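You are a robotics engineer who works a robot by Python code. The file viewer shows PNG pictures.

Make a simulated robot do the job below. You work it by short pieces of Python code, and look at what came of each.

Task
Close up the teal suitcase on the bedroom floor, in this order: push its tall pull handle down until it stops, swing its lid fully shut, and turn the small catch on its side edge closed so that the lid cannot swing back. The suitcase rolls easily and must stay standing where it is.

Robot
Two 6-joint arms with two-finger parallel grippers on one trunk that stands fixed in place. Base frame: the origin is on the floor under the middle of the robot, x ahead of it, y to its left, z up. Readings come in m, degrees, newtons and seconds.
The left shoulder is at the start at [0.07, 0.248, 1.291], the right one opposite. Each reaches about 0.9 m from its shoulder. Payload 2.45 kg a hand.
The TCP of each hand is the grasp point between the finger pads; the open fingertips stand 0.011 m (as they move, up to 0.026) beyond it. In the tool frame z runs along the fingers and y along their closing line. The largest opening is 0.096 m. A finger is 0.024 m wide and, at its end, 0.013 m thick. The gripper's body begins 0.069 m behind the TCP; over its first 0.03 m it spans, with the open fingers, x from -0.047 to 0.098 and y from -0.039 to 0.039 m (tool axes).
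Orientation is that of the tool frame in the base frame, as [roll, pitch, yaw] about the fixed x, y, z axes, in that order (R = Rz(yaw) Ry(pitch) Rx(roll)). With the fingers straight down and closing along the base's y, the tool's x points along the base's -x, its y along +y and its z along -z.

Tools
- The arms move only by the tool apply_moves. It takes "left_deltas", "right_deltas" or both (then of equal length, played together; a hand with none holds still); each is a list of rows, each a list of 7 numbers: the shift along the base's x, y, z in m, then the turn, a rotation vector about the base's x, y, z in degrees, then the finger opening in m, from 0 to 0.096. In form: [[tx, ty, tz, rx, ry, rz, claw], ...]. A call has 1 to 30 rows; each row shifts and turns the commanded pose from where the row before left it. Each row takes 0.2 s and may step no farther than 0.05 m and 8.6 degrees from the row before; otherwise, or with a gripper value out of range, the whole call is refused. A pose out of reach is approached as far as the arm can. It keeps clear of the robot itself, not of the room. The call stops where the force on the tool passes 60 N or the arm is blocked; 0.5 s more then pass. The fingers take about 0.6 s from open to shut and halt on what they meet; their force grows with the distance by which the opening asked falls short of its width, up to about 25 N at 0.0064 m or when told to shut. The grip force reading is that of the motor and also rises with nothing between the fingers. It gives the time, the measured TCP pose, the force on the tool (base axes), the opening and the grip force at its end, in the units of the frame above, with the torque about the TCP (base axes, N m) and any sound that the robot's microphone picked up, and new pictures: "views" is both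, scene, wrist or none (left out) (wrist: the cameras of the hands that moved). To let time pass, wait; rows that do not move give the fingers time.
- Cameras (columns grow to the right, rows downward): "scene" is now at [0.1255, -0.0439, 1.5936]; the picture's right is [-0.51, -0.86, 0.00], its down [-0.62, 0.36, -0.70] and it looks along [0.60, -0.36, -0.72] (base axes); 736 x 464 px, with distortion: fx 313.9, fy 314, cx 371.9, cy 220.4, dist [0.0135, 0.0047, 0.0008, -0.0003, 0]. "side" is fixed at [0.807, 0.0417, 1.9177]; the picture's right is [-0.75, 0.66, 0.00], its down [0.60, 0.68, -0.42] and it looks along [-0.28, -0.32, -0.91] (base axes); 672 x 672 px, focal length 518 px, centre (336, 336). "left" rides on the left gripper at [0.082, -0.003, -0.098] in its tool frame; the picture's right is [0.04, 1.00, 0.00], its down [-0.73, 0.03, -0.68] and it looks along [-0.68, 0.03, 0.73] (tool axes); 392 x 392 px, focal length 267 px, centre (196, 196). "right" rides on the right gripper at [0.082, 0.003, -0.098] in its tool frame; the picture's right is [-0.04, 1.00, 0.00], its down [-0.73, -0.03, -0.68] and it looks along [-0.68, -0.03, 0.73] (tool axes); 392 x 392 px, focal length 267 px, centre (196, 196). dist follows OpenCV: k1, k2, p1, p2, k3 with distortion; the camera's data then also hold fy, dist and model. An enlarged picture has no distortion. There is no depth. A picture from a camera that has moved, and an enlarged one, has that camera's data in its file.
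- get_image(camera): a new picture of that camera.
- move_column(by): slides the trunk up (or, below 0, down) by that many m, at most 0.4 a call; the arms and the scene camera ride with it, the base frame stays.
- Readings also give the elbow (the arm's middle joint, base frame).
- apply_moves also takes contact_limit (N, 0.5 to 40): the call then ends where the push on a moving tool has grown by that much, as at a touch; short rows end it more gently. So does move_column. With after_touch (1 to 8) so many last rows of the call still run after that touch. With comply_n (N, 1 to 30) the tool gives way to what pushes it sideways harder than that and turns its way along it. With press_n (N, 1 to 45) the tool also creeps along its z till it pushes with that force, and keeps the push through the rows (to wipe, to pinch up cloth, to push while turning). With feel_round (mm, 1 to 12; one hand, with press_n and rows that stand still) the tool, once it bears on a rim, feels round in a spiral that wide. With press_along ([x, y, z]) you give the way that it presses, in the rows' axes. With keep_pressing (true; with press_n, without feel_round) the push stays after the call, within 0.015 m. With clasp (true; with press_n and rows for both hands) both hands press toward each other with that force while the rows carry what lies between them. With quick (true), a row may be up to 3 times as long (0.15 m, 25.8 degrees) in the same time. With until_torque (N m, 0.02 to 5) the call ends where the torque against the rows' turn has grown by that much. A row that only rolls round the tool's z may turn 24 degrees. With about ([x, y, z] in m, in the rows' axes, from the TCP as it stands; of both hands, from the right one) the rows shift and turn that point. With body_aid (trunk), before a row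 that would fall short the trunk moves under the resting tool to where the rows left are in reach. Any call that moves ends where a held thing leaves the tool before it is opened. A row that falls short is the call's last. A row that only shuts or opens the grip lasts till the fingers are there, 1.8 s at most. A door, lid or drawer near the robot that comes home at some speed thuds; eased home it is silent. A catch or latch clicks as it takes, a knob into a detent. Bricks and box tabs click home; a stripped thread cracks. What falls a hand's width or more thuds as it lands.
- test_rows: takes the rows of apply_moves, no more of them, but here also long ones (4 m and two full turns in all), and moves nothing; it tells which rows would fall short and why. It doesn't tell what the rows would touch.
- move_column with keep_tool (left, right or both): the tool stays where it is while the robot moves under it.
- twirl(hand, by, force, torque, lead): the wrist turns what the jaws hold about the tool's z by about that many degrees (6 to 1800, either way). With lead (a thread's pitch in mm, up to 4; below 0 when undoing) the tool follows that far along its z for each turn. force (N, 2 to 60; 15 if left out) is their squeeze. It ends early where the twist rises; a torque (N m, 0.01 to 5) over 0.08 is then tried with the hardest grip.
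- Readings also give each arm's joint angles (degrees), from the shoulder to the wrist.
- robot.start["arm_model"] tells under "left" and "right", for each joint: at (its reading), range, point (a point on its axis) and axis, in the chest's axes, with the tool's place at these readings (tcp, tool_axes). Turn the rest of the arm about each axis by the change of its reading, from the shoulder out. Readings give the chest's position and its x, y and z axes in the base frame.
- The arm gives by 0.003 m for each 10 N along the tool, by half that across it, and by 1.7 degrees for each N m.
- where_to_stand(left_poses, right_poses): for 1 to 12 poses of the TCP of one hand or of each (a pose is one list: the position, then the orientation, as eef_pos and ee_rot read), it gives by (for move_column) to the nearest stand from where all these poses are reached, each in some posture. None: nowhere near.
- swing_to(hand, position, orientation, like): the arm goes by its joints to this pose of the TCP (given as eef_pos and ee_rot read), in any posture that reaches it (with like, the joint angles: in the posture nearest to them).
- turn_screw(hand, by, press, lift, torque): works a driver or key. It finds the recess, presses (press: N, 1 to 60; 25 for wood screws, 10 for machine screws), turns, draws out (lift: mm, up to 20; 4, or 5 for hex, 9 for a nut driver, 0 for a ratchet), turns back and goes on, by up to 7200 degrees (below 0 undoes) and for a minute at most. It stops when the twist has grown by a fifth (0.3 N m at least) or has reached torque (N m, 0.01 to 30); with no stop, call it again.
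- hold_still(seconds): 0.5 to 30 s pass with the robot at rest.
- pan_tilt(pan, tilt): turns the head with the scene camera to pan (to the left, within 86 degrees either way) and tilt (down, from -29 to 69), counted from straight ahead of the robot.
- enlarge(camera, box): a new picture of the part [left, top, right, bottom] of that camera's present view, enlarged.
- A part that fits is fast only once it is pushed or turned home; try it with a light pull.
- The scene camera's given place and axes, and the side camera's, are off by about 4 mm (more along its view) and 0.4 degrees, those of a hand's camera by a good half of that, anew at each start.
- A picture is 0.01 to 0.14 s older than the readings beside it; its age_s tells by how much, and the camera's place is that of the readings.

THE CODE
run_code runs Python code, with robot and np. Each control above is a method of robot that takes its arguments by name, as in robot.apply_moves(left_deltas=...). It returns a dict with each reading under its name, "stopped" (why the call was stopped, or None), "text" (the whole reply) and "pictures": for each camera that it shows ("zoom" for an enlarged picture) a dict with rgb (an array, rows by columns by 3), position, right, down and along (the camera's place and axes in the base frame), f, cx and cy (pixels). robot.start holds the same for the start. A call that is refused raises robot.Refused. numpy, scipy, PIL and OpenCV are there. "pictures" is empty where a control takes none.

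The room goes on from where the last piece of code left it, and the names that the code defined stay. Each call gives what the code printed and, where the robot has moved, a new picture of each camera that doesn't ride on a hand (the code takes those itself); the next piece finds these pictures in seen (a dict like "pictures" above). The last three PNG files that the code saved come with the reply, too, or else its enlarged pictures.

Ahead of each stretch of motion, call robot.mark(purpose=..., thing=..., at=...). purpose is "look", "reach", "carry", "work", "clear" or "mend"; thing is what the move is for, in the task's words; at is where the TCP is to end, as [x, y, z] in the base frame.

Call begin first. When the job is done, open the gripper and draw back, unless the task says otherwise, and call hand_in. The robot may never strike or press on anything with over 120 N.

Request:
begin()

```text
The code runs in /workdir/runs/start0.
time: 0.0
left_eef_pos: [0.563, 0.2473, 1.2441]
left_ee_rot: [179.9, -0.2, 180.0]
left_force: [-0.4, -0.1, 0.6]
left_wrist_torque: [-0.01, 0.04, -0.02]
left_grip_width: 0.0961
left_grip_force: 0.1
left_joint angles: [150.2, 0.1, 0.0, 94.1, -0.1, -55.9, 0.0]
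left_elbow: [0.2827, 0.2525, 1.603]
right_eef_pos: [0.4311, -0.4825, 1.2005]
right_ee_rot: [179.9, 0.0, 180.0]
right_force: [0.1, 0.4, -0.3]
right_wrist_torque: [0.0, 0.03, -0.01]
right_grip_width: 0.0958
right_grip_force: 0.1
right_joint angles: [170.3, 52.8, 0.0, 111.4, -57.9, -68.0, 18.3]
right_elbow: [0.1395, -0.5497, 1.5105]
trunk travel left (down, up): [-0.775, 0.065]
chest position: [0.0044, -0.0028, 1.2901]
chest axes: [[1.0, 0.0002, -0.0032], [-0.0002, 1.0, 0.0014], [0.0032, -0.0014, 1.0]]
head pan, tilt: [-30.7, 45.6]
at 0 s; pictures: scene, side
```

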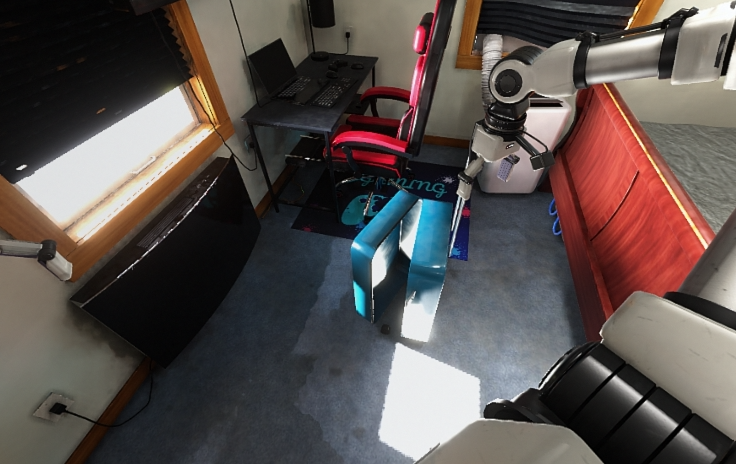

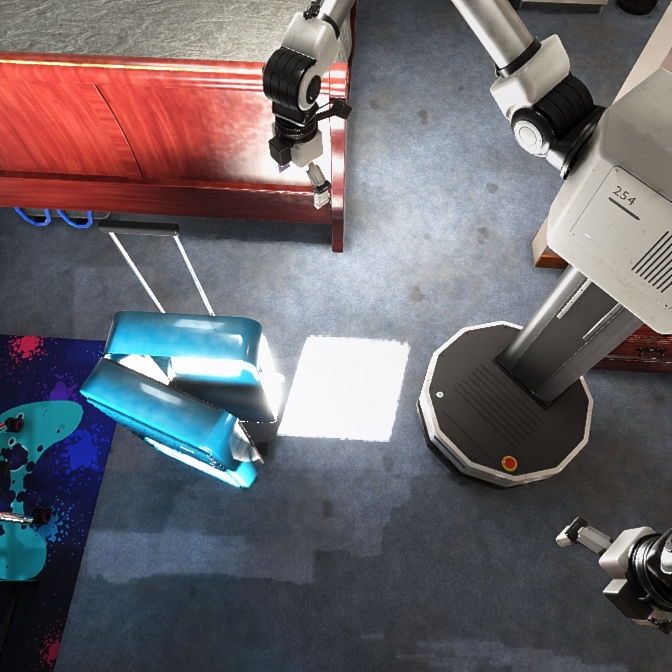

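```python
from PIL import Image
import json
print(robot.start.keys())
print(robot.start['arm_model'])
for k,p in robot.start['pictures'].items():
    print(k,{a:b for a,b in p.items() if a!='rgb'})
z1=robot.enlarge(camera='side',box=[60,200,320,500])
z2=robot.enlarge(camera='scene',box=[320,160,510,360])
for z in (z1,z2):
    print({a:(b if a!='rgb' else b.shape) for a,b in z['pictures']['zoom'].items()})
```

```text
dict_keys(['stopped', 'text', 'time', 'left_eef_pos', 'left_ee_rot', 'left_force', 'left_wrist_torque', 'left_grip_width', 'left_grip_force', 'left_joint angles', 'left_elbow', 'right_eef_pos', 'right_ee_rot', 'right_force', 'right_wrist_torque', 'right_grip_width', 'right_grip_force', 'right_joint angles', 'right_elbow', 'trunk travel left (down, up)', 'chest position', 'chest axes', 'head pan, tilt', 'pictures', 'arm_model'])
{'left': {'at': [150.17, 0.08, 0.0, 94.15, -0.05, -55.9, -0.01], 'range': [[-66.0, 170.0], [-23.0, 147.0], [0.0, 0.0], [2.0, 144.0], [-164.0, 164.0], [-115.0, 115.0], [-172.0, 172.0]], 'point': [[0.0659, 0.1777, 0.0002], [0.0659, 0.25, 0.0001], [0.1216, 0.2503, 0.0981], [0.2787, 0.2509, 0.3114], [0.3787, 0.2509, 0.2818], [0.5546, 0.2507, 0.164], [0.5549, 0.2506, 0.109]], 'axis': [[0.0, -1.0, 0.0014], [-0.8691, 0.0007, 0.4946], [0.0, 0.0, 0.0], [-0.0007, 1.0, -0.0026], [-0.831, 0.0009, 0.5562], [0.0002, -1.0, 0.0018], [-0.0054, 0.0018, 1.0]], 'slides': [False, False, False, False, False, False, False], 'tcp': [0.5557, 0.2504, -0.0426], 'tool_axes': [[-1.0, 0.0, -0.0054], [0.0, 1.0, -0.0018], [0.0054, -0.0018, -1.0]]}, 'right': {'at': [170.28, 52.81, 0.0, 111.38, -57.93, -67.98, 18.26], 'range': [[-66.0, 170.0], [-23.0, 147.0], [0.0, 0.0], [2.0, 144.0], [-164.0, 164.0], [-115.0, 115.0], [-172.0, 172.0]], 'point': [[0.0659, -0.1742, 0.0007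], [0.0659, -0.2465, 0.0008], [0.0772, -0.3362, 0.0681], [0.1341, -0.5455, 0.2201], [0.2359, -0.5396, 0.1984], [0.4225, -0.4783, 0.1197], [0.4228, -0.4784, 0.0647]], 'axis': [[0.0, -1.0, 0.0014], [0.9862, -0.0002, -0.1657], [0.0, 0.0, 0.0], [0.132, 0.6056, 0.7848], [0.8818, 0.2899, -0.372], [0.3136, -0.9495, 0.0034], [0.0041, -0.0022, -1.0]], 'slides': [False, False, False, False, False, False, False], 'tcp': [0.4234, -0.4787, -0.0869], 'tool_axes': [[-1.0, -0.0003, -0.0041], [-0.0003, 1.0, -0.0022], [0.0041, -0.0022, -1.0]]}}
scene {'position': array([ 0.1255, -0.0439,  1.5936]), 'right': array([-5.098e-01, -8.603e-01,  5.000e-04]), 'down': array([-0.6166,  0.365 , -0.6975]), 'along': array([ 0.5999, -0.3559, -0.7166]), 'f': 313.9, 'cx': 371.9, 'cy': 220.4, 'fy': 314.0, 'dist': array([ 0.0135,  0.0047,  0.0008, -0.0003,  0.    ]), 'model': 'radial', 'age_s': 0.027}
right {'position': array([ 0.3486, -0.4777,  1.2981]), 'right': array([4.060e-02, 9.992e-01, 2.000e-04]), 'down': array([ 0.7355, -0.03  ,  0.6768]), 'along': array([ 0.6763, -0.0274, -0.7361]), 'f': 266.7, 'cx': 196.0, 'cy': 196.0, 'age_s': 0.022}
left {'position': array([0.4822, 0.2406, 1.3427]), 'right': array([-0.0393,  0.9992,  0.0012]), 'down': array([0.7345, 0.0281, 0.6781]), 'along': array([ 0.6775,  0.0275, -0.735 ]), 'f': 266.7, 'cx': 196.0, 'cy': 196.0, 'age_s': 0.03}
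side {'position': array([0.807 , 0.0417, 1.9177]), 'right': array([-0.7538,  0.657 ,  0.    ]), 'down': array([ 0.5955,  0.6833, -0.4225]), 'along': array([-0.2776, -0.3185, -0.9064]), 'f': 517.6, 'cx': 336.0, 'cy': 336.0, 'age_s': 0.11}
{'position': array([0.807 , 0.0417, 1.9177]), 'right': array([-0.7538,  0.657 ,  0.    ]), 'down': array([ 0.5955,  0.6833, -0.4225]), 'along': array([-0.2776, -0.3185, -0.9064]), 'f': 1159.4, 'cx': 663.0, 'cy': 304.6, 'age_s': 0.11, 'rgb': (672, 672, 3)}
{'position': array([ 0.1255, -0.0439,  1.5936]), 'right': array([-5.098e-01, -8.603e-01,  5.000e-04]), 'down': array([-0.6166,  0.365 , -0.6975]), 'along': array([ 0.5999, -0.3559, -0.7166]), 'f': 725.5, 'cx': 268.6, 'cy': 139.4, 'age_s': 0.027, 'rgb': (461, 736, 3)}
at 0 s; pictures: 002_zoom.png, 003_zoom.png
```

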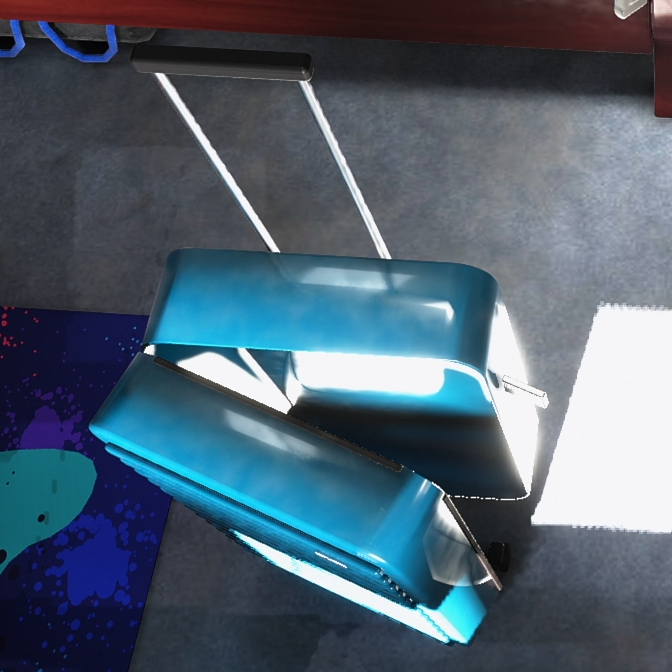

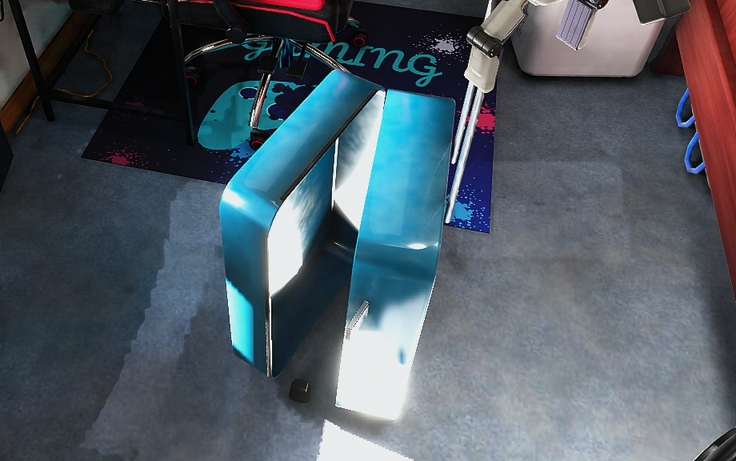

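```python
Z={}
def zoom(cam,box,name):
    z=robot.enlarge(camera=cam,box=box)['pictures']['zoom']; Z[name]=z
    Image.fromarray(z['rgb']).save(name+'.png'); return z
Z['s1']=z1['pictures']['zoom'];Z['c1']=z2['pictures']['zoom']
zoom('side',[225,330,315,420],'s2')
zoom('scene',[380,265,450,345],'c2')
r=robot.get_image(camera='right')['pictures']['right'];Z['r0']=r
Image.fromarray(r['rgb']).resize((784,784),Image.LANCZOS).save('r0.png')
```

```text
at 0 s; pictures: s2.png, c2.png, r0.png
```

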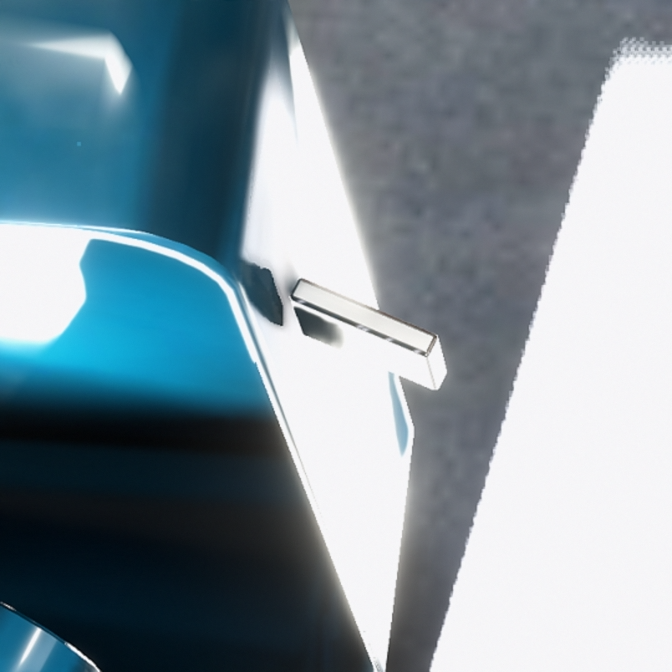

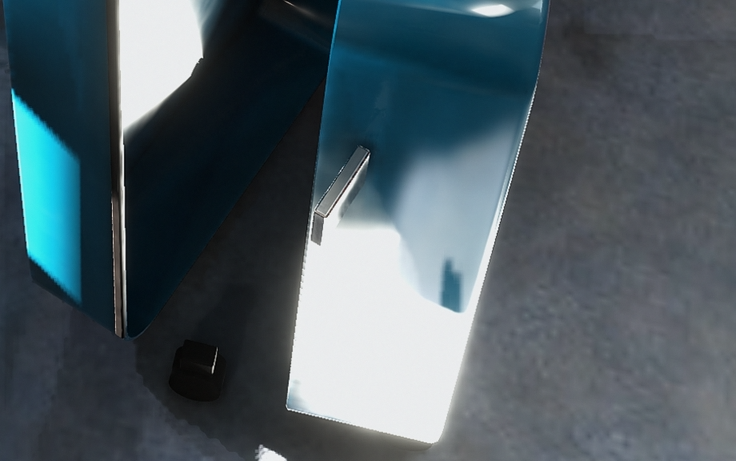

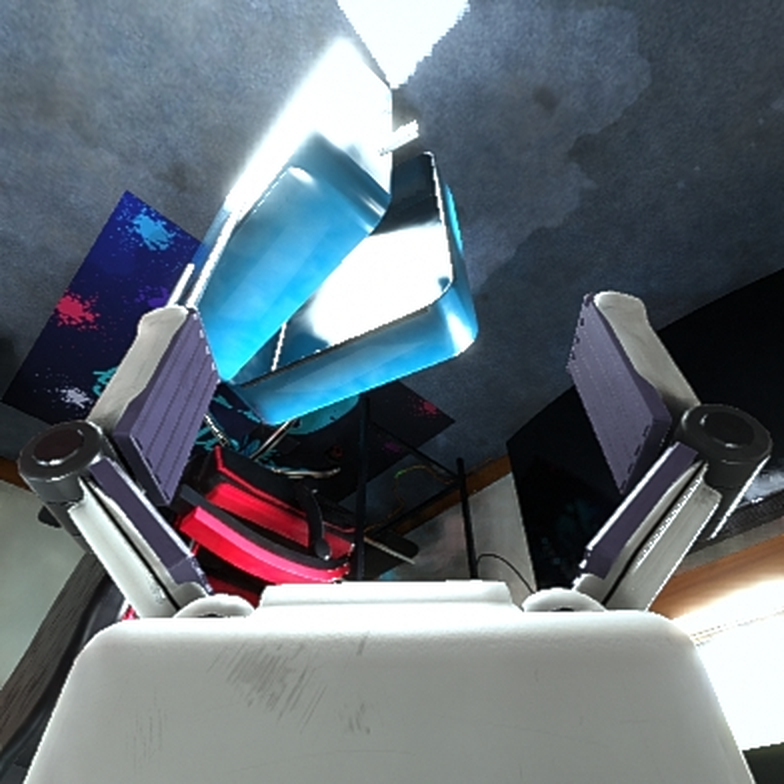

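```python
def ray(p,u,v):
    x=(u-p['cx'])/p['f'];y=(v-p['cy'])/p.get('fy',p['f'])
    if 'dist' in p and p['dist'] is not None:
        import cv2
        K=np.array([[p['f'],0,p['cx']],[0,p['fy'],p['cy']],[0,0,1]])
        x,y=cv2.undistortPoints(np.array([[[u,v]]],float),K,np.array(p['dist']))[0,0]
    d=p['along']+x*p['right']+y*p['down'];return np.array(p['position']),d/np.linalg.norm(d)
def tri(*obs):
    A=np.zeros((3,3));b=np.zeros(3);rs=[]
    for p,u,v in obs:
        o,d=ray(Z[p] if isinstance(p,str) else p,u,v);M=np.eye(3)-np.outer(d,d);A+=M;b+=M@o;rs.append((o,M))
    x=np.linalg.solve(A,b);return x.round(4),[round(float(np.linalg.norm(M@(x-o))),4) for o,M in rs]
def atz(p,u,v,z):
    o,d=ray(Z[p] if isinstance(p,str) else p,u,v);return (o+d*(z-o[2])/d[2]).round(4)
def proj(p,X):
    p=Z[p] if isinstance(p,str) else p
    d=np.array(X)-p['position'];z=d@p['along'];return np.array([p['cx']+p['f']*(d@p['right'])/z,p['cy']+p['f']*(d@p['down'])/z])
print('catch tip top',tri(('s2',433,346),('c2',320,213)))
print('catch root top',tri(('s2',297,289),('c2',365,149)))
print('catch tip bot',tri(('s2',442,380),('c2',317,243)))
print('hinge top',tri(('s1',145,348),('c1',385,90)))
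print('bottom front corner',tri(('s1',529,494),('c2',288,408)))
zoom('side',[85,205,235,330],'s3')
zoom('scene',[430,160,500,270],'c3')
l=robot.get_image(camera='left')['pictures']['left'];Z['l0']=l
Image.fromarray(l['rgb']).resize((784,784),Image.LANCZOS).save('l0.png')
```

```text
catch tip top (array([ 0.5788, -0.4574,  0.5317]), [0.0079, 0.0079])
catch root top (array([ 0.6033, -0.511 ,  0.5303]), [0.0083, 0.0083])
catch tip bot (array([ 0.5785, -0.4583,  0.492 ]), [0.0082, 0.0082])
hinge top (array([ 0.919 , -0.774 ,  0.6442]), [0.005, 0.005])
bottom front corner (array([ 0.6311, -0.501 ,  0.0857]), [0.0111, 0.0111])
at 0 s; pictures: s3.png, c3.png, l0.png
```

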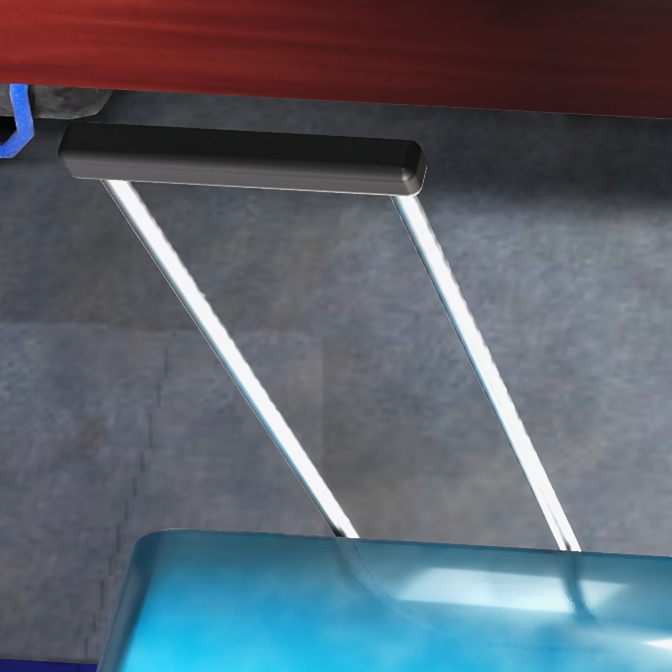

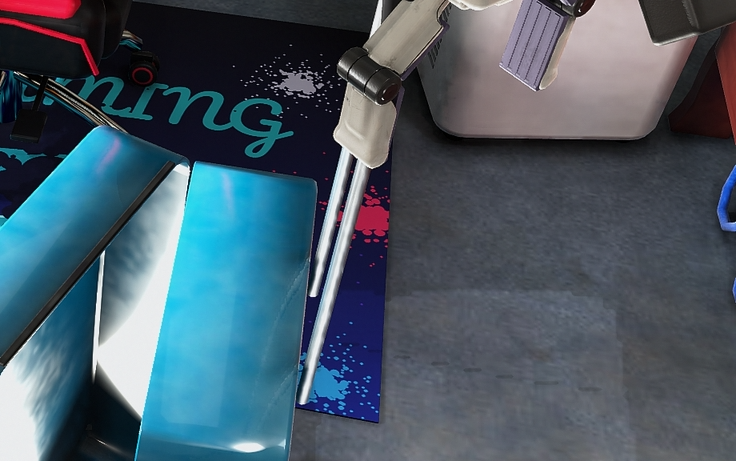

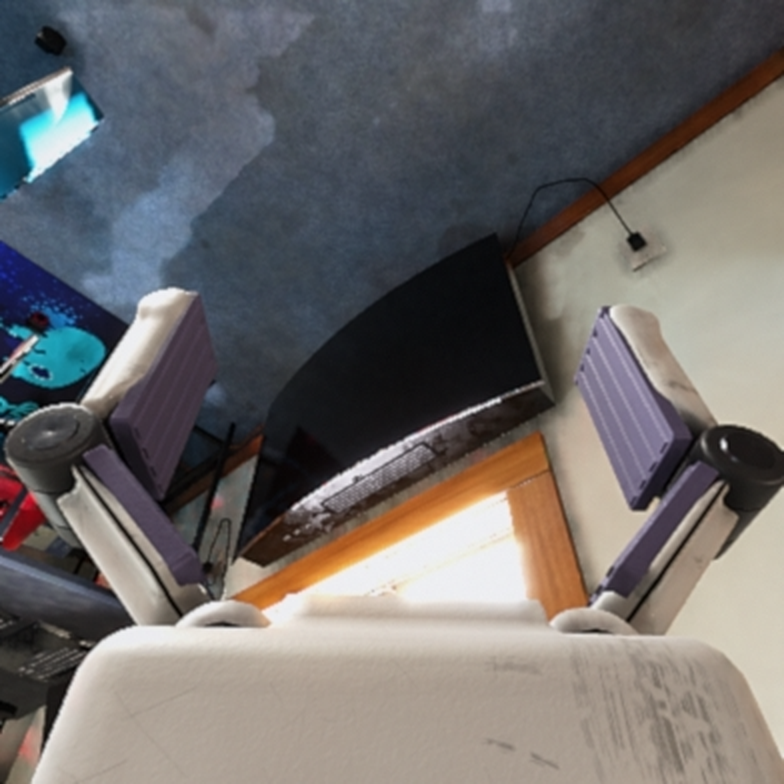

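```python
def vline(*obs):
    A=[];b=[]
    for p,u,v in obs:
        o,d=ray(Z[p],u,v);n=np.array([-d[1],d[0]]);n/=np.linalg.norm(n);A.append(n);b.append(n@o[:2])
    A=np.array(A);b=np.array(b);x=np.linalg.lstsq(A,b,rcond=None)[0];return x.round(4),(A@x-b).round(4)
def hat(p,u,v,xy):
    o,d=ray(Z[p],u,v);t=(np.array(xy)-o[:2])@d[:2]/(d[:2]@d[:2]);return round(o[2]+t*d[2],4)
rn=vline(('s3',405,197),('s3',570,550),('c3',364,172),('c3',302,400));print(rn)
rf=vline(('s3',117,182),('s3',347,537),('c3',348,154),('c3',314,294));print(rf)
print('handle',hat('s3',405,197,rn[0]),hat('s3',385,155,rn[0]),hat('s3',117,182,rf[0]),hat('s3',90,138,rf[0]))
print('rod bottoms',hat('c3',302,403,rn[0]),hat('c3',314,296,rf[0]))
for n,(u,v) in dict(backfar=(175,249),backnear=(470,264),seamfar=(146,345),seamnear=(465,360),lidseamfar=(143,353),lidseamnear=(420,474),lidfrontfar=(90,428),lidfrontnear=(365,556)).items():
    print(n,atz('s1',u,v,0.65))
for n,(u,v) in dict(backfar=(454,98),backnear=(441,240),seamfar=(387,90),seamnear=(358,238),lidseamfar=(383,89),lidseamnear=(280,205),lidfrontfar=(338,70),lidfrontnear=(226,186)).items():
    print(n,atz('c1',u,v,0.65))
print('catch tip r0',tri(('s2',433,346),('c2',320,213),('r0',208,67)))
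print(proj('r0',[0.5788,-0.4574,0.5317])*2,proj('r0',[0.6033, -0.511 ,  0.5303])*2,proj('r0',[0.919,-0.774,0.644])*2)
zoom('right',[90,10,250,220],'r1')
zoom('side',[190,390,300,500],'s4')
zoom('side',[280,130,360,220],'s5')
```

```text
(array([ 0.629 , -0.6956]), array([ 0.0004, -0.0004, -0.0012,  0.0012]))
(array([ 0.7299, -0.7974]), array([ 0.0005, -0.0005, -0.0017,  0.0017]))
handle 0.9872 1.0206 0.9849 1.0191
rod bottoms 0.6056 0.6032
backfar [ 0.8229 -0.8564  0.65  ]
backnear [ 0.5611 -0.6007  0.65  ]
seamfar [ 0.9161 -0.7671  0.65  ]
seamnear [ 0.6423 -0.5029  0.65  ]
lidseamfar [ 0.9241 -0.7604  0.65  ]
lidseamnear [ 0.7643 -0.4249  0.65  ]
lidfrontfar [ 1.018  -0.7185  0.65  ]
lidfrontnear [ 0.8645 -0.3892  0.65  ]
backfar [ 0.8294 -0.8758  0.65  ]
backnear [ 0.5818 -0.6354  0.65  ]
seamfar [ 0.9135 -0.7789  0.65  ]
seamnear [ 0.6527 -0.5234  0.65  ]
lidseamfar [ 0.9198 -0.774   0.65  ]
lidseamnear [ 0.7744 -0.4511  0.65  ]
lidfrontfar [ 1.0114 -0.7309  0.65  ]
lidfrontnear [ 0.8569 -0.3933  0.65  ]
catch tip r0 (array([ 0.5789, -0.4557,  0.5351]), [0.0075, 0.0085, 0.0014])
[413.85925646 132.44966158] [375.321958   152.64795124] [225.62658454 383.30054639]
at 0 s; pictures: r1.png, s4.png, s5.png
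```

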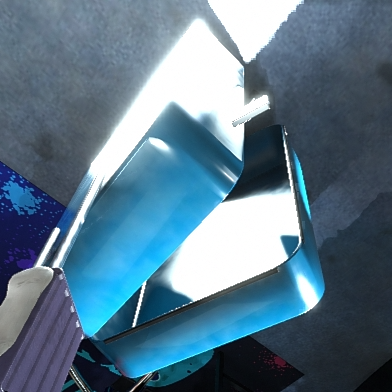

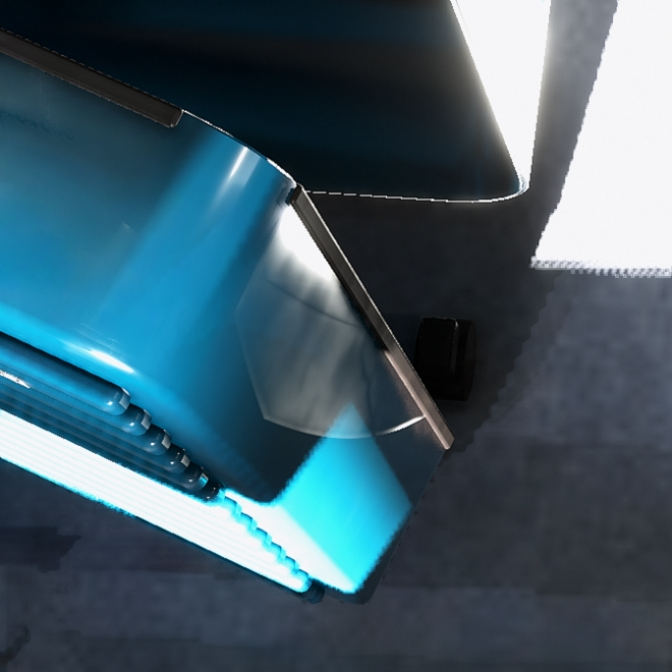

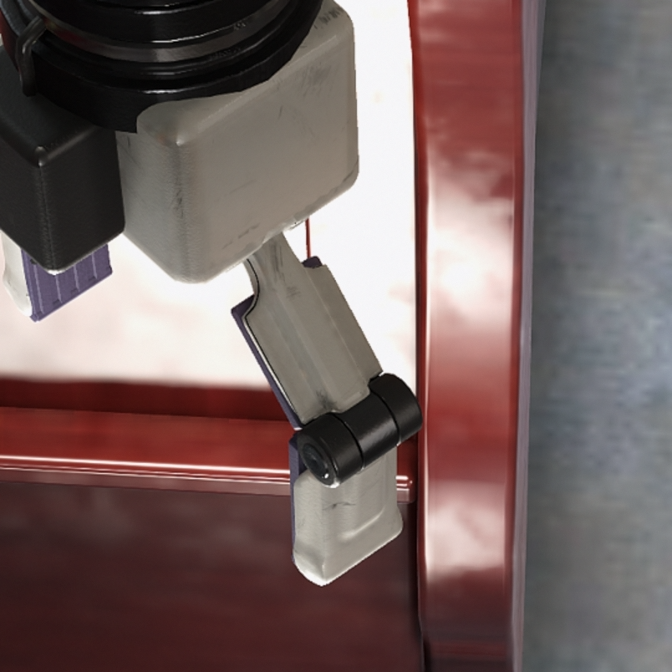

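```python
from scipy.spatial.transform import Rotation as Ro
T=np.array(robot.start['right_eef_pos'])
for sx in (-1,1):
    for y in (0.061,0.048,-0.048,-0.061):
        X=T+[sx*0.012,y,-0.011];print(sx,y,proj('s5',X).round(),proj('c3',X).round())
def Rt(yaw,down,roll=0):
    y,d=np.radians([yaw,down]);h=np.array([np.cos(y),np.sin(y),0]);z=np.cos(d)*h-np.sin(d)*np.array([0,0,1.]);yy=np.array([-np.sin(y),np.cos(y),0]);x=np.cross(yy,z)
    return Ro.from_matrix(np.c_[x,yy,z])*Ro.from_euler('z',roll,degrees=True)
def pose(p,R): return list(map(float,p))+list(map(float,R.as_euler('xyz',degrees=True)))
def row(p0,R0,p1,R1,c): return list(map(float,np.array(p1)-p0))+list(map(float,(R1*R0.inv()).as_rotvec(degrees=True)))+[c]
R0=Ro.from_euler('xyz',robot.start['right_ee_rot'],degrees=True)
u=np.array([0.704,-0.710,0]);n=np.array([0.710,0.704,0]);H=np.array([0.6795,-0.7465,1.02])
for off,dn in ((0,45),(0,50),(-0.02,50),(-0.03,55),(-0.05,60)):
    R=Rt(-45,dn);p=H+off*u-0.026*R.apply([0,0,1])+[0,0,0.04]
    r=robot.test_rows(right_deltas=[row(T,R0,p,R,0),[0,0,-0.05,0,0,0,0],[0,0,-0.05,0,0,0,0]]);print(off,dn,r['text'])
```

```text
-1 0.061 [405. 525.] [362. 172.]
-1 0.048 [369. 493.] [383. 162.]
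-1 -0.048 [116. 259.] [532.  95.]
-1 -0.061 [ 83. 229.] [551.  86.]
1 0.061 [328. 579.] [327. 142.]
1 0.048 [292. 546.] [348. 133.]
1 -0.048 [ 39. 309.] [495.  69.]
1 -0.061 [  6. 278.] [514.  60.]
0 45 every row is in reach
0 50 every row is in reach
-0.02 50 every row is in reach
-0.03 55 every row is in reach
-0.05 60 every row is in reach
at 0 s; pictures: scene, side
```

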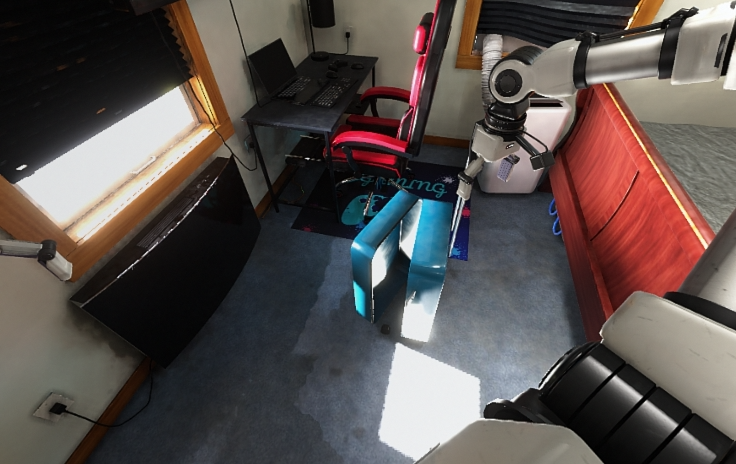

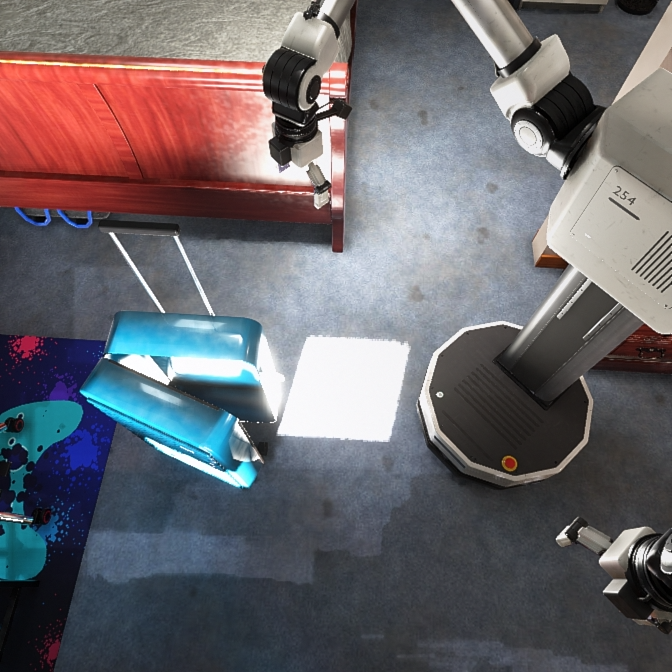

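```python
Z['S']=robot.start['pictures']['side'];Z['C']=robot.start['pictures']['scene']
b=atz('S',338,251,0);print('post foot',b,'top',hat('S',342,66,b[:2]))
zt=hat('S',342,66,b[:2])
print(atz('S',342,66,zt),atz('S',0,60,zt),atz('S',170,63,zt))
print('TV',tri(('C',70,300),('l0',276,200)),tri(('C',165,368),('l0',248,118)))
zoom('side',[250,0,480,270],'s6')
# arm model
AM=robot.start['arm_model']
def fk(q,hand='right',chest=(0.0044,-0.0028,1.2901)):
    m=AM[hand];R=Ro.identity();t=np.zeros(3);pts=[]
    for i in range(7):
        p=np.array(m['point'][i]);a=np.array(m['axis'][i]);pts.append(R.apply(p)+t)
        if np.linalg.norm(a)<.5: continue
        Ri=Ro.from_rotvec(a/np.linalg.norm(a)*np.radians(q[i]-m['at'][i]))
        t=t+R.apply(p-Ri.apply(p));R=R*Ri
    return R.apply(m['tcp'])+t+chest,R*Ro.from_matrix(np.array(m['tool_axes']).T),np.array(pts)+chest
from scipy.optimize import least_squares
def ik(p,R,q0,cz,hand='right'):
    idx=[0,1,3,4,5,6];rg=np.array(AM[hand]['range'])[idx]
    def full(x): q=np.zeros(7);q[idx]=x;return q
    def f(x):
        P,Q,_=fk(full(x),hand,(0.0044,-0.0028,cz));return np.r_[(P-p)*10,(Q*R.inv()).as_rotvec()]
    s=least_squares(f,np.clip(np.array(q0)[idx],rg[:,0]+.01,rg[:,1]-.01),bounds=(rg[:,0],rg[:,1]));q=full(s.x)
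    return q.round(1),round(float(np.linalg.norm(s.fun)),4),fk(q,hand,(0.0044,-0.0028,cz))[2][3].round(3)
q=robot.start['right_joint angles']
R=Rt(-45,50)
for z,cz in ((1.08,1.29),(1.0,1.29),(0.9,1.29),(1.08,1.05),(0.9,1.05),(0.68,1.05)):
    p=H-0.02*u-0.026*R.apply([0,0,1]);p[2]=z
    s=ik(p,R,q,cz);print(z,cz,s)
```

```text
post foot [-0.0597 -0.9393 -0.    ] top 0.9148
[-0.0657 -0.9339  0.9148] [ 0.6512 -1.5918  0.9148] [ 0.2936 -1.2635  0.9148]
TV (array([1.2365, 0.6082, 0.5316]), [0.0029, 0.0029]) (array([ 1.2154,  0.5863, -0.1619]), [0.0007, 0.0007])
1.08 1.29 (array([120.1,  43.6,   0. ,  62.6, -68.2, -20.5,  57.6]), 0.0, array([ 0.321, -0.508,  1.402]))
1.0 1.29 (array([107.8,  41.6,   0. ,  57.8, -68.1, -13. ,  63.5]), 0.0, array([ 0.347, -0.499,  1.349]))
0.9 1.29 (array([ 88.9,  37.4,   0. ,  44.2, -39.1,  -7. ,  45.1]), 0.0, array([ 0.368, -0.478,  1.256]))
1.08 1.05 (array([140. ,  39.6,   0. ,  51.7, -48.7, -45.9,  30.4]), 0.0, array([ 0.28 , -0.488,  1.254]))
0.9 1.05 (array([127.7,  44. ,   0. ,  63.4, -65.2, -26.4,  51.3]), 0.0, array([ 0.302, -0.51 ,  1.193]))
0.68 1.05 (array([ 93.1,  38.4,   0. ,  47.9, -50.4,  -7.6,  54. ]), 0.0, array([ 0.366, -0.483,  1.037]))
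at 0 s; pictures: s6.png
```

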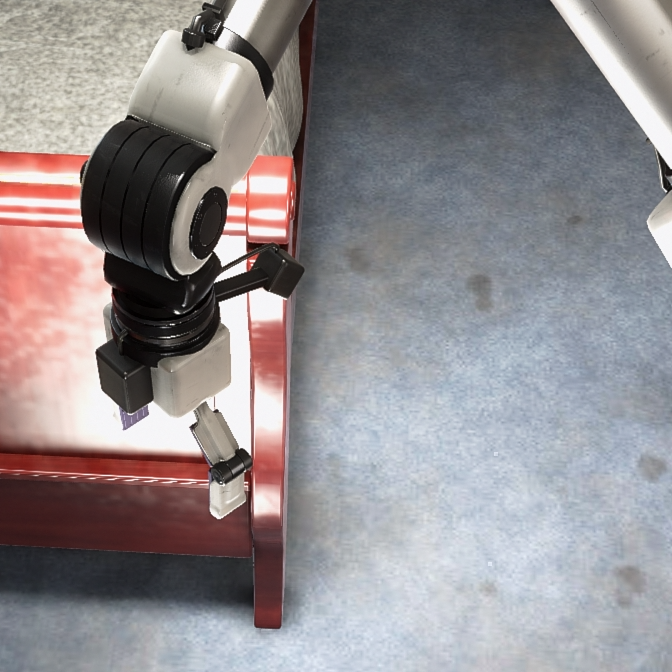

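```python
cur={'p':T.copy(),'R':R0,'c':0.096}
last={}
def show(r):
    global last; last=r
    for k in ('stopped','time','right_eef_pos','right_ee_rot','right_force','right_wrist_torque','right_grip_width','right_joint angles','right_elbow','chest position'):
        print(k,r.get(k),end=' | ')
    print()
    for ln in r['text'].splitlines():
        if not ln.startswith(('left_','right_','time','trunk travel','chest','head')): print('  >',ln)
def sync(r):
    cur['p']=np.array(r['right_eef_pos']);cur['R']=Ro.from_euler('xyz',r['right_ee_rot'],degrees=True)
def mkrows(poses,cs):
    rows=[];p,R=cur['p'],cur['R']
    for (p1,R1),c in zip(poses,cs):
        rows.append(row(p,R,p1,R1,float(c)));p,R=np.array(p1),R1
    return rows
def line(p1,R1,N,ease=True):
    s=np.arange(1,N+1)/N
    if ease: s=0.5*s+0.5*(1-np.cos(np.pi*s))/2
    rv=(R1*cur['R'].inv()).as_rotvec()
    return [(cur['p']+(np.array(p1)-cur['p'])*t,Ro.from_rotvec(rv*t)*cur['R']) for t in s]
def save(p,name,k=2):
    Z[name]=p;im=Image.fromarray(p['rgb']);im.resize((im.width*k,im.height*k),Image.LANCZOS).save(name+'.png')
H=np.array([0.6800,-0.7400,1.024])
Rh=Rt(-45,55)
ph=H-0.025*u-Rh.apply([0.010,0,0.026])+[0,0,0.035]
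print(ph)
rows=mkrows(line(ph,Rh,13),np.clip(np.linspace(0.085,-0.02,13),0,1)*(np.linspace(0.085,-0.02,13)>0.012))
print(robot.test_rows(right_deltas=rows)['text'])
robot.mark(purpose='reach',thing='pull handle',at=list(map(float,ph)))
r=robot.apply_moves(right_deltas=rows,views='wrist');show(r);sync(r)
save(r['pictures']['right'],'r2')
zoom('side',[70,140,230,330],'s7')
zoom('scene',[430,110,540,230],'c7')
```

```text
[ 0.65764721 -0.71749721  1.08603372]
every row is in reach
stopped None | time 3.1 | right_eef_pos [0.6583, -0.7175, 1.0838] | right_ee_rot [-179.7, 34.7, 135.2] | right_force [-1.0, 0.5, -0.2] | right_wrist_torque [0.0, 0.0, 0.05] | right_grip_width 0.0 | right_joint angles [119.8, 42.6, 0.0, 57.9, -49.6, -26.3, 39.8] | right_elbow [0.3229, -0.5029, 1.4007] | chest position [0.006, -0.0004, 1.2903] | 
  > right joints allow a turn about the tool's z of: [130.0, -210.0]
at 3 s; pictures: scene, side, r2.png, s7.png, c7.png
```

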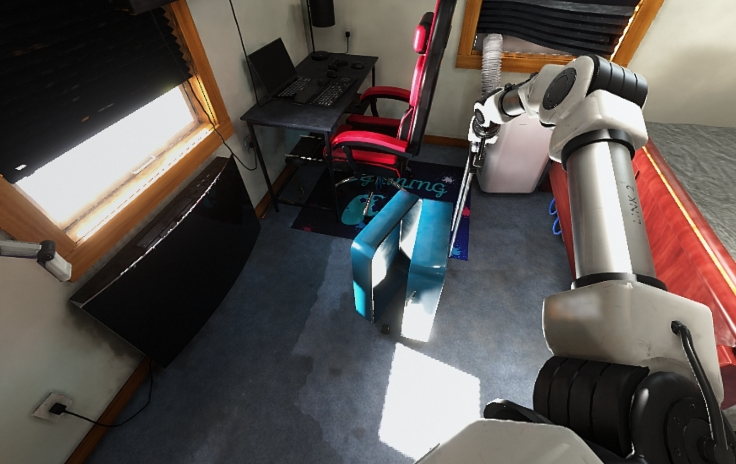

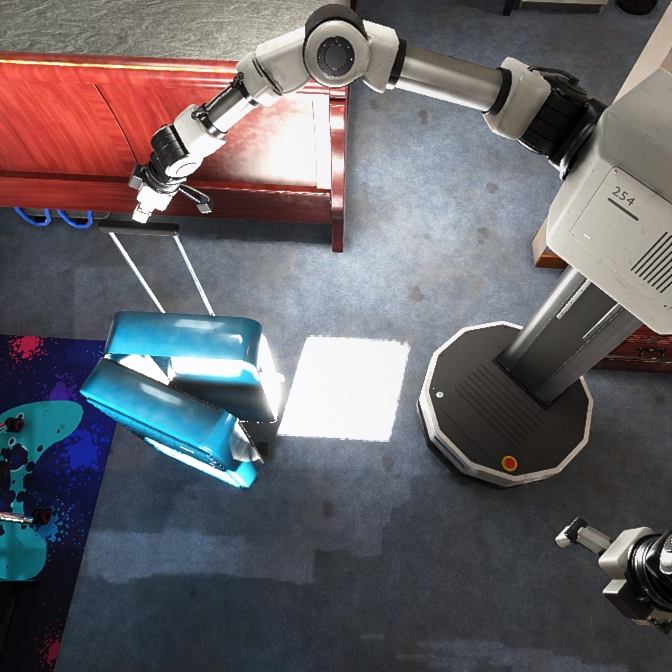

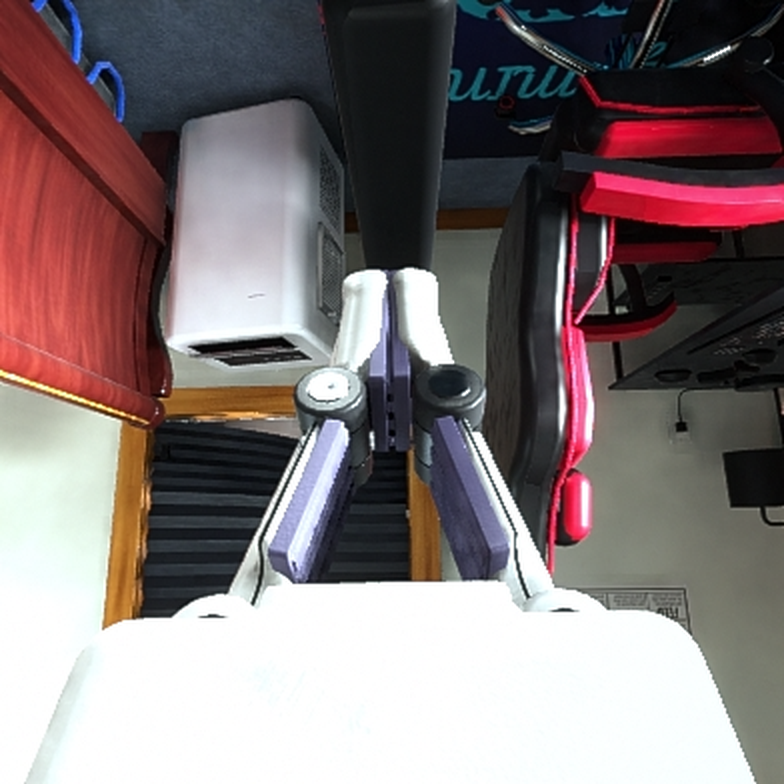

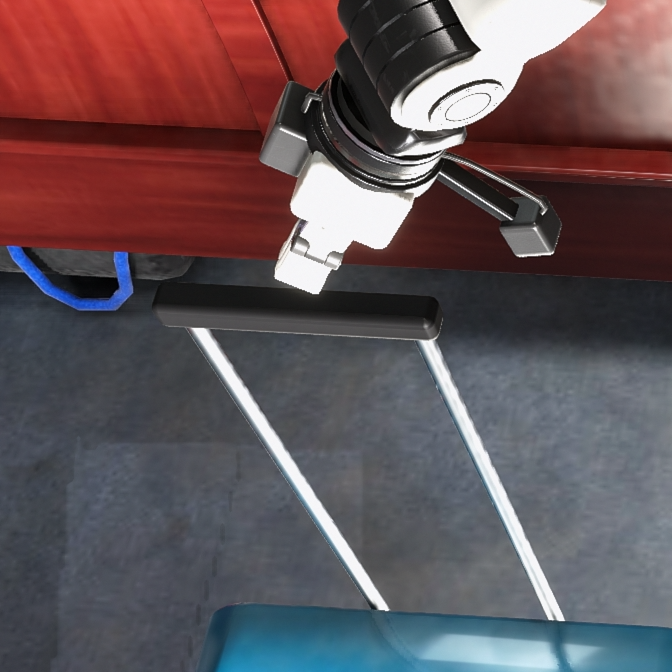

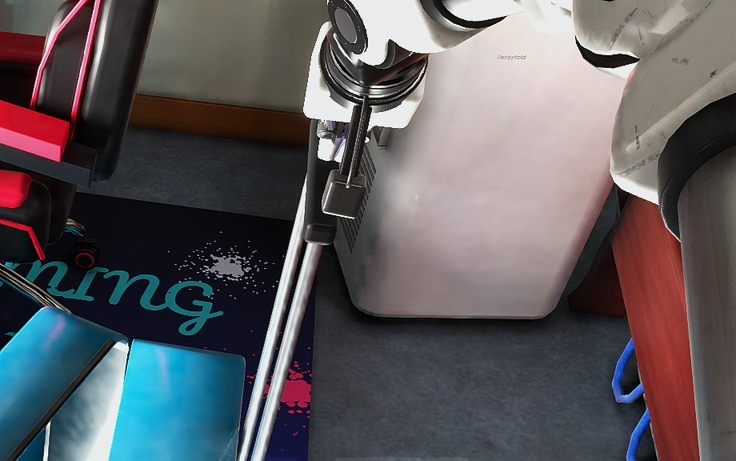

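```python
for uu,vv in ((325,20),(455,20),(362,260),(433,260)):
    X=atz('r2',uu/2,vv/2,1.02);print(X,((X-H)@u).round(4),((X-H)@n).round(4))
off=np.mean([(atz('r2',uu/2,vv/2,1.02)-H)@n for uu,vv in ((325,20),(455,20),(362,260),(433,260))]);print(off)
off=float(np.clip(off,-0.005,0.005))
robot.mark(purpose='work',thing='pull handle',at=[0.657,-0.719,0.70])
rows=[[off*n[0],off*n[1],-0.015,0,0,0,0]]+[[0,0,-0.01,0,0,0,0]]*5
r=robot.apply_moves(right_deltas=rows,contact_limit=30,views='wrist');show(r);sync(r)
save(r['pictures']['right'],'r3')
zoom('side',[60,200,320,500],'s8')
```

```text
[ 0.6268 -0.7021  1.02  ] -0.0644 -0.0111
[ 0.6463 -0.6843  1.02  ] -0.0633 0.0153
[ 0.7006 -0.7783  1.02  ] 0.0417 -0.0123
[ 0.7219 -0.7597  1.02  ] 0.0435 0.0159
0.0019345999999999587
stopped None | time 6.2 | right_eef_pos [0.6603, -0.7158, 1.022] | right_ee_rot [-179.9, 34.9, 135.1] | right_force [2.0, 0.8, 3.5] | right_wrist_torque [0.02, -0.06, 0.02] | right_grip_width 0.0 | right_joint angles [110.9, 41.4, 0.0, 55.4, -45.7, -20.0, 40.3] | right_elbow [0.3429, -0.4966, 1.3644] | chest position [0.0045, -0.0018, 1.2919] | 
  > right joints allow a turn about the tool's z of: [130.0, -210.0]
at 6 s; pictures: scene, side, r3.png, s8.png
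```

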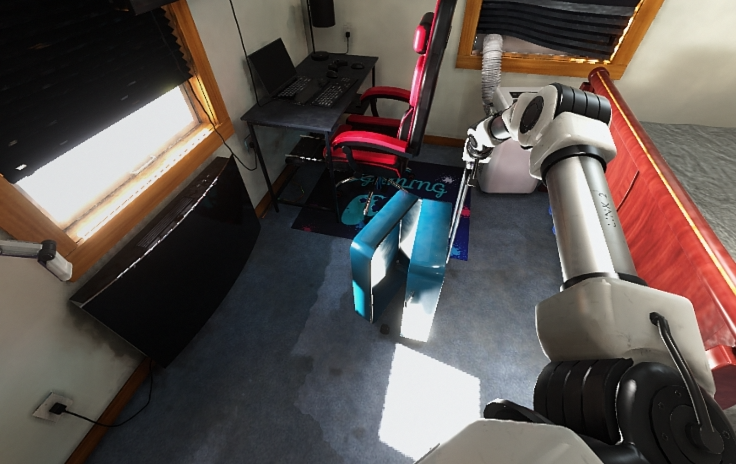

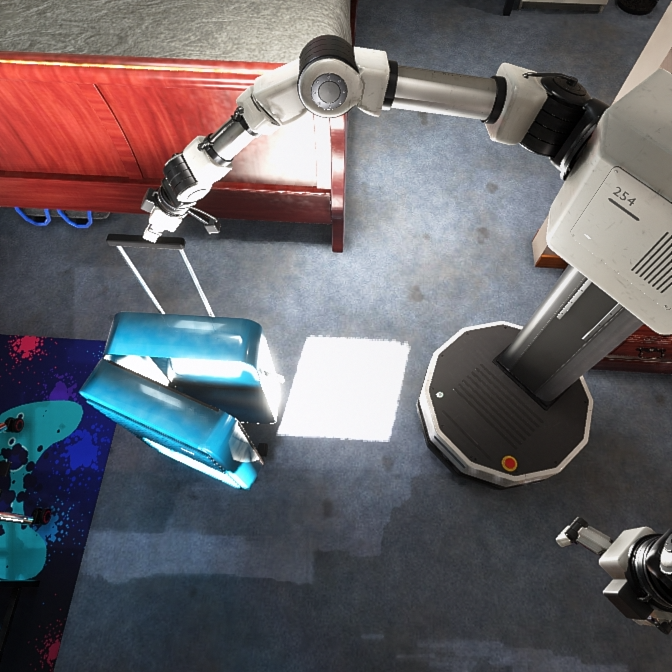

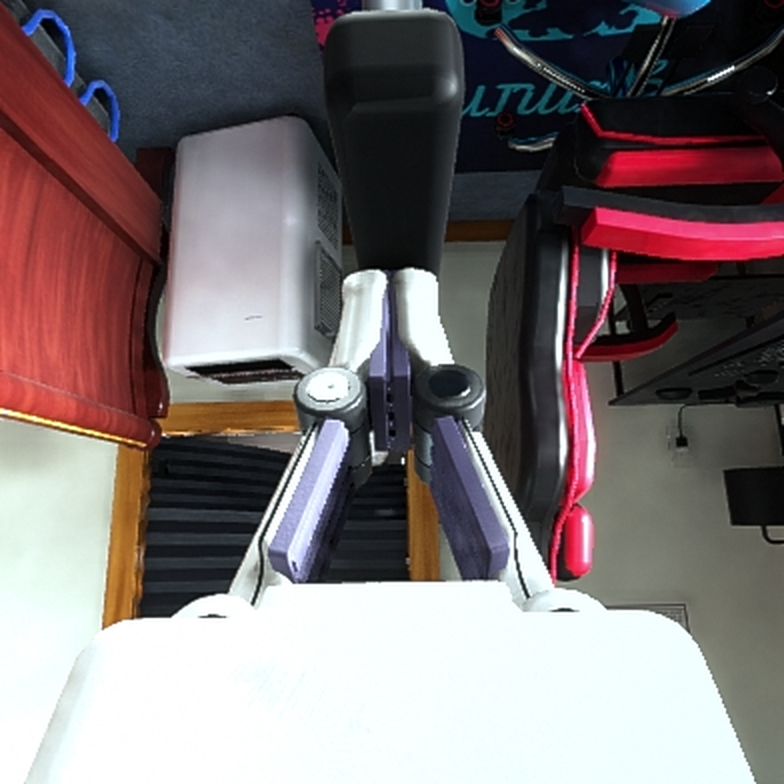

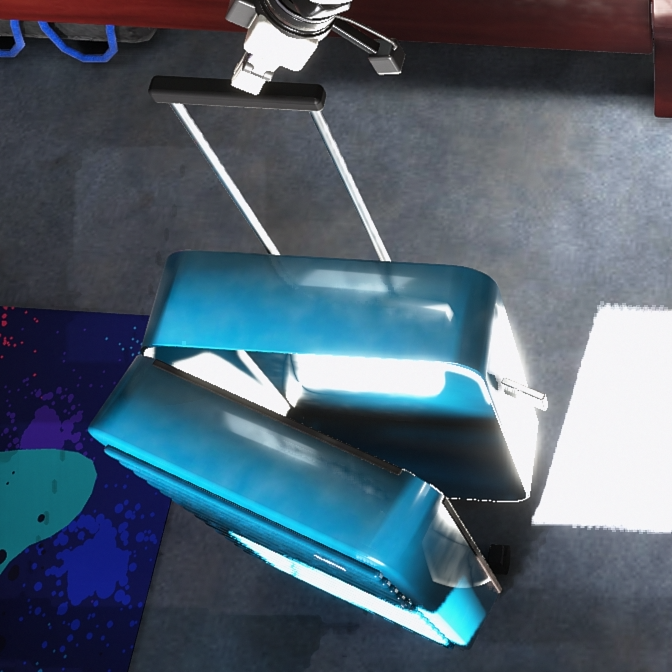

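```python
r=robot.move_column(by=-0.38,contact_limit=16);show(r);sync(r)
save(robot.get_image(camera='right')['pictures']['right'],'r4')
zoom('side',[60,200,320,500],'s9')
```

```text
stopped the force on the tool changed by as much as was asked; the commanded pose is now the measured one | time 24.8 | right_eef_pos [0.66, -0.7146, 0.7064] | right_ee_rot [-179.9, 35.5, 135.1] | right_force [-0.5, -0.1, 5.9] | right_wrist_torque [-0.02, -0.02, 0.0] | right_grip_width 0.0 | right_joint angles [111.3, 41.3, 0.0, 55.0, -45.7, -20.4, 40.2] | right_elbow [0.3436, -0.4965, 1.0461] | chest position [0.0033, -0.0003, 0.9684] | 
  > stopped: the force on the tool changed by as much as was asked; the commanded pose is now the measured one
at 25 s; pictures: scene, side, r4.png, s9.png
```

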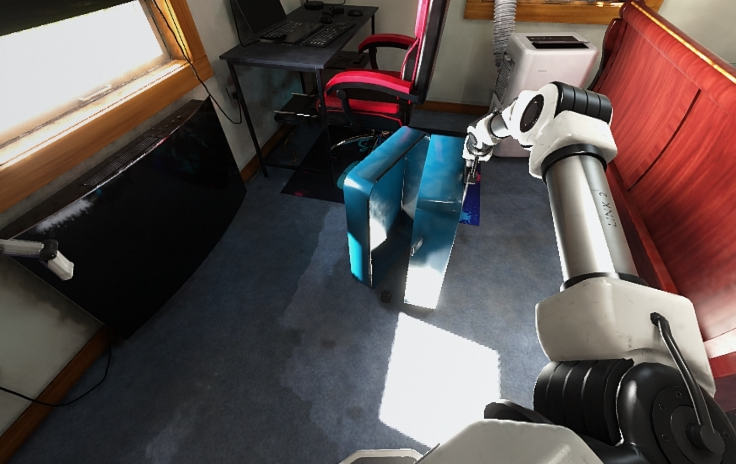

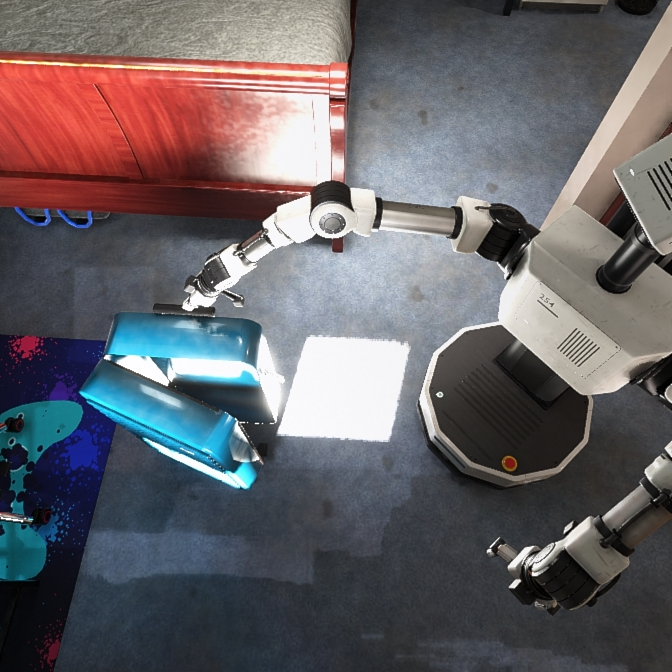

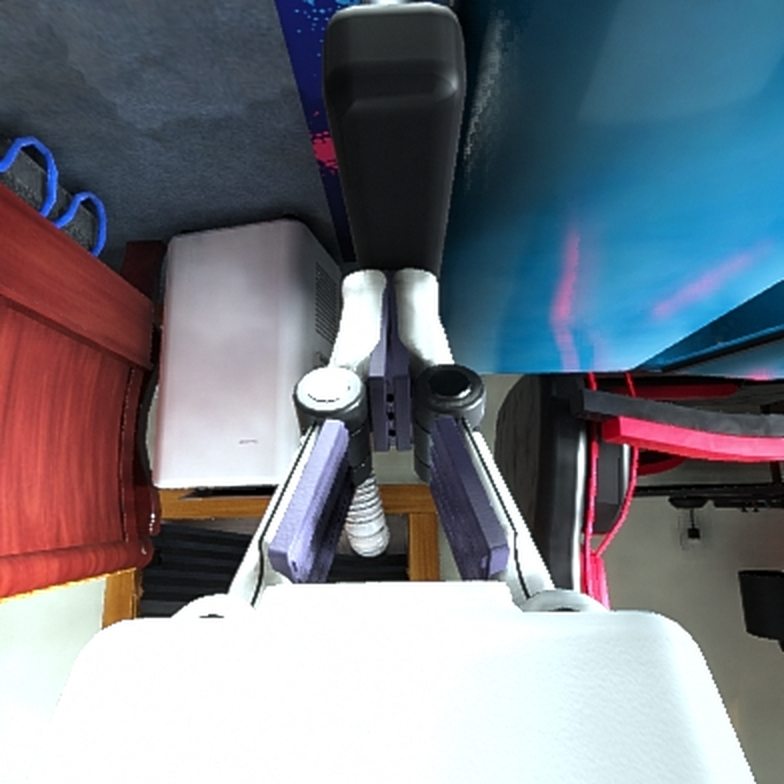

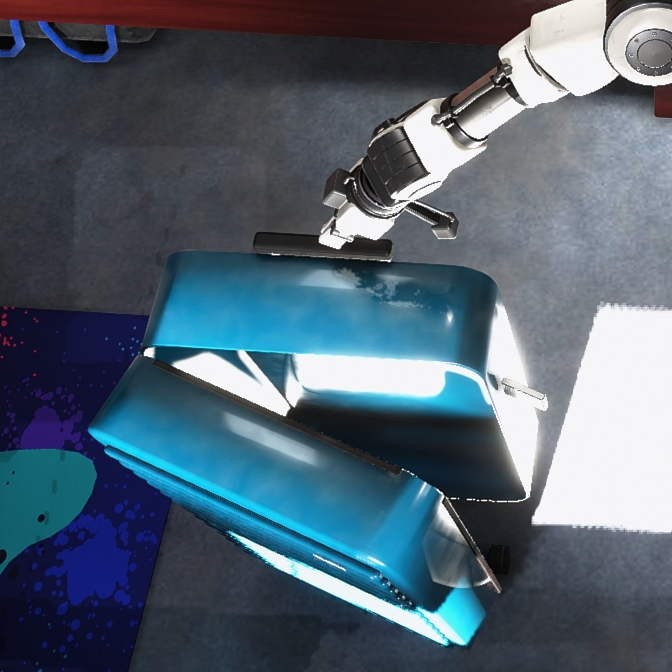

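```python
zoom('scene',[330,115,500,320],'c9')
zoom('scene',[395,222,445,268],'c10')
zoom('side',[140,275,250,350],'s10')
```

```text
at 25 s; pictures: c9.png, c10.png, s10.png
```

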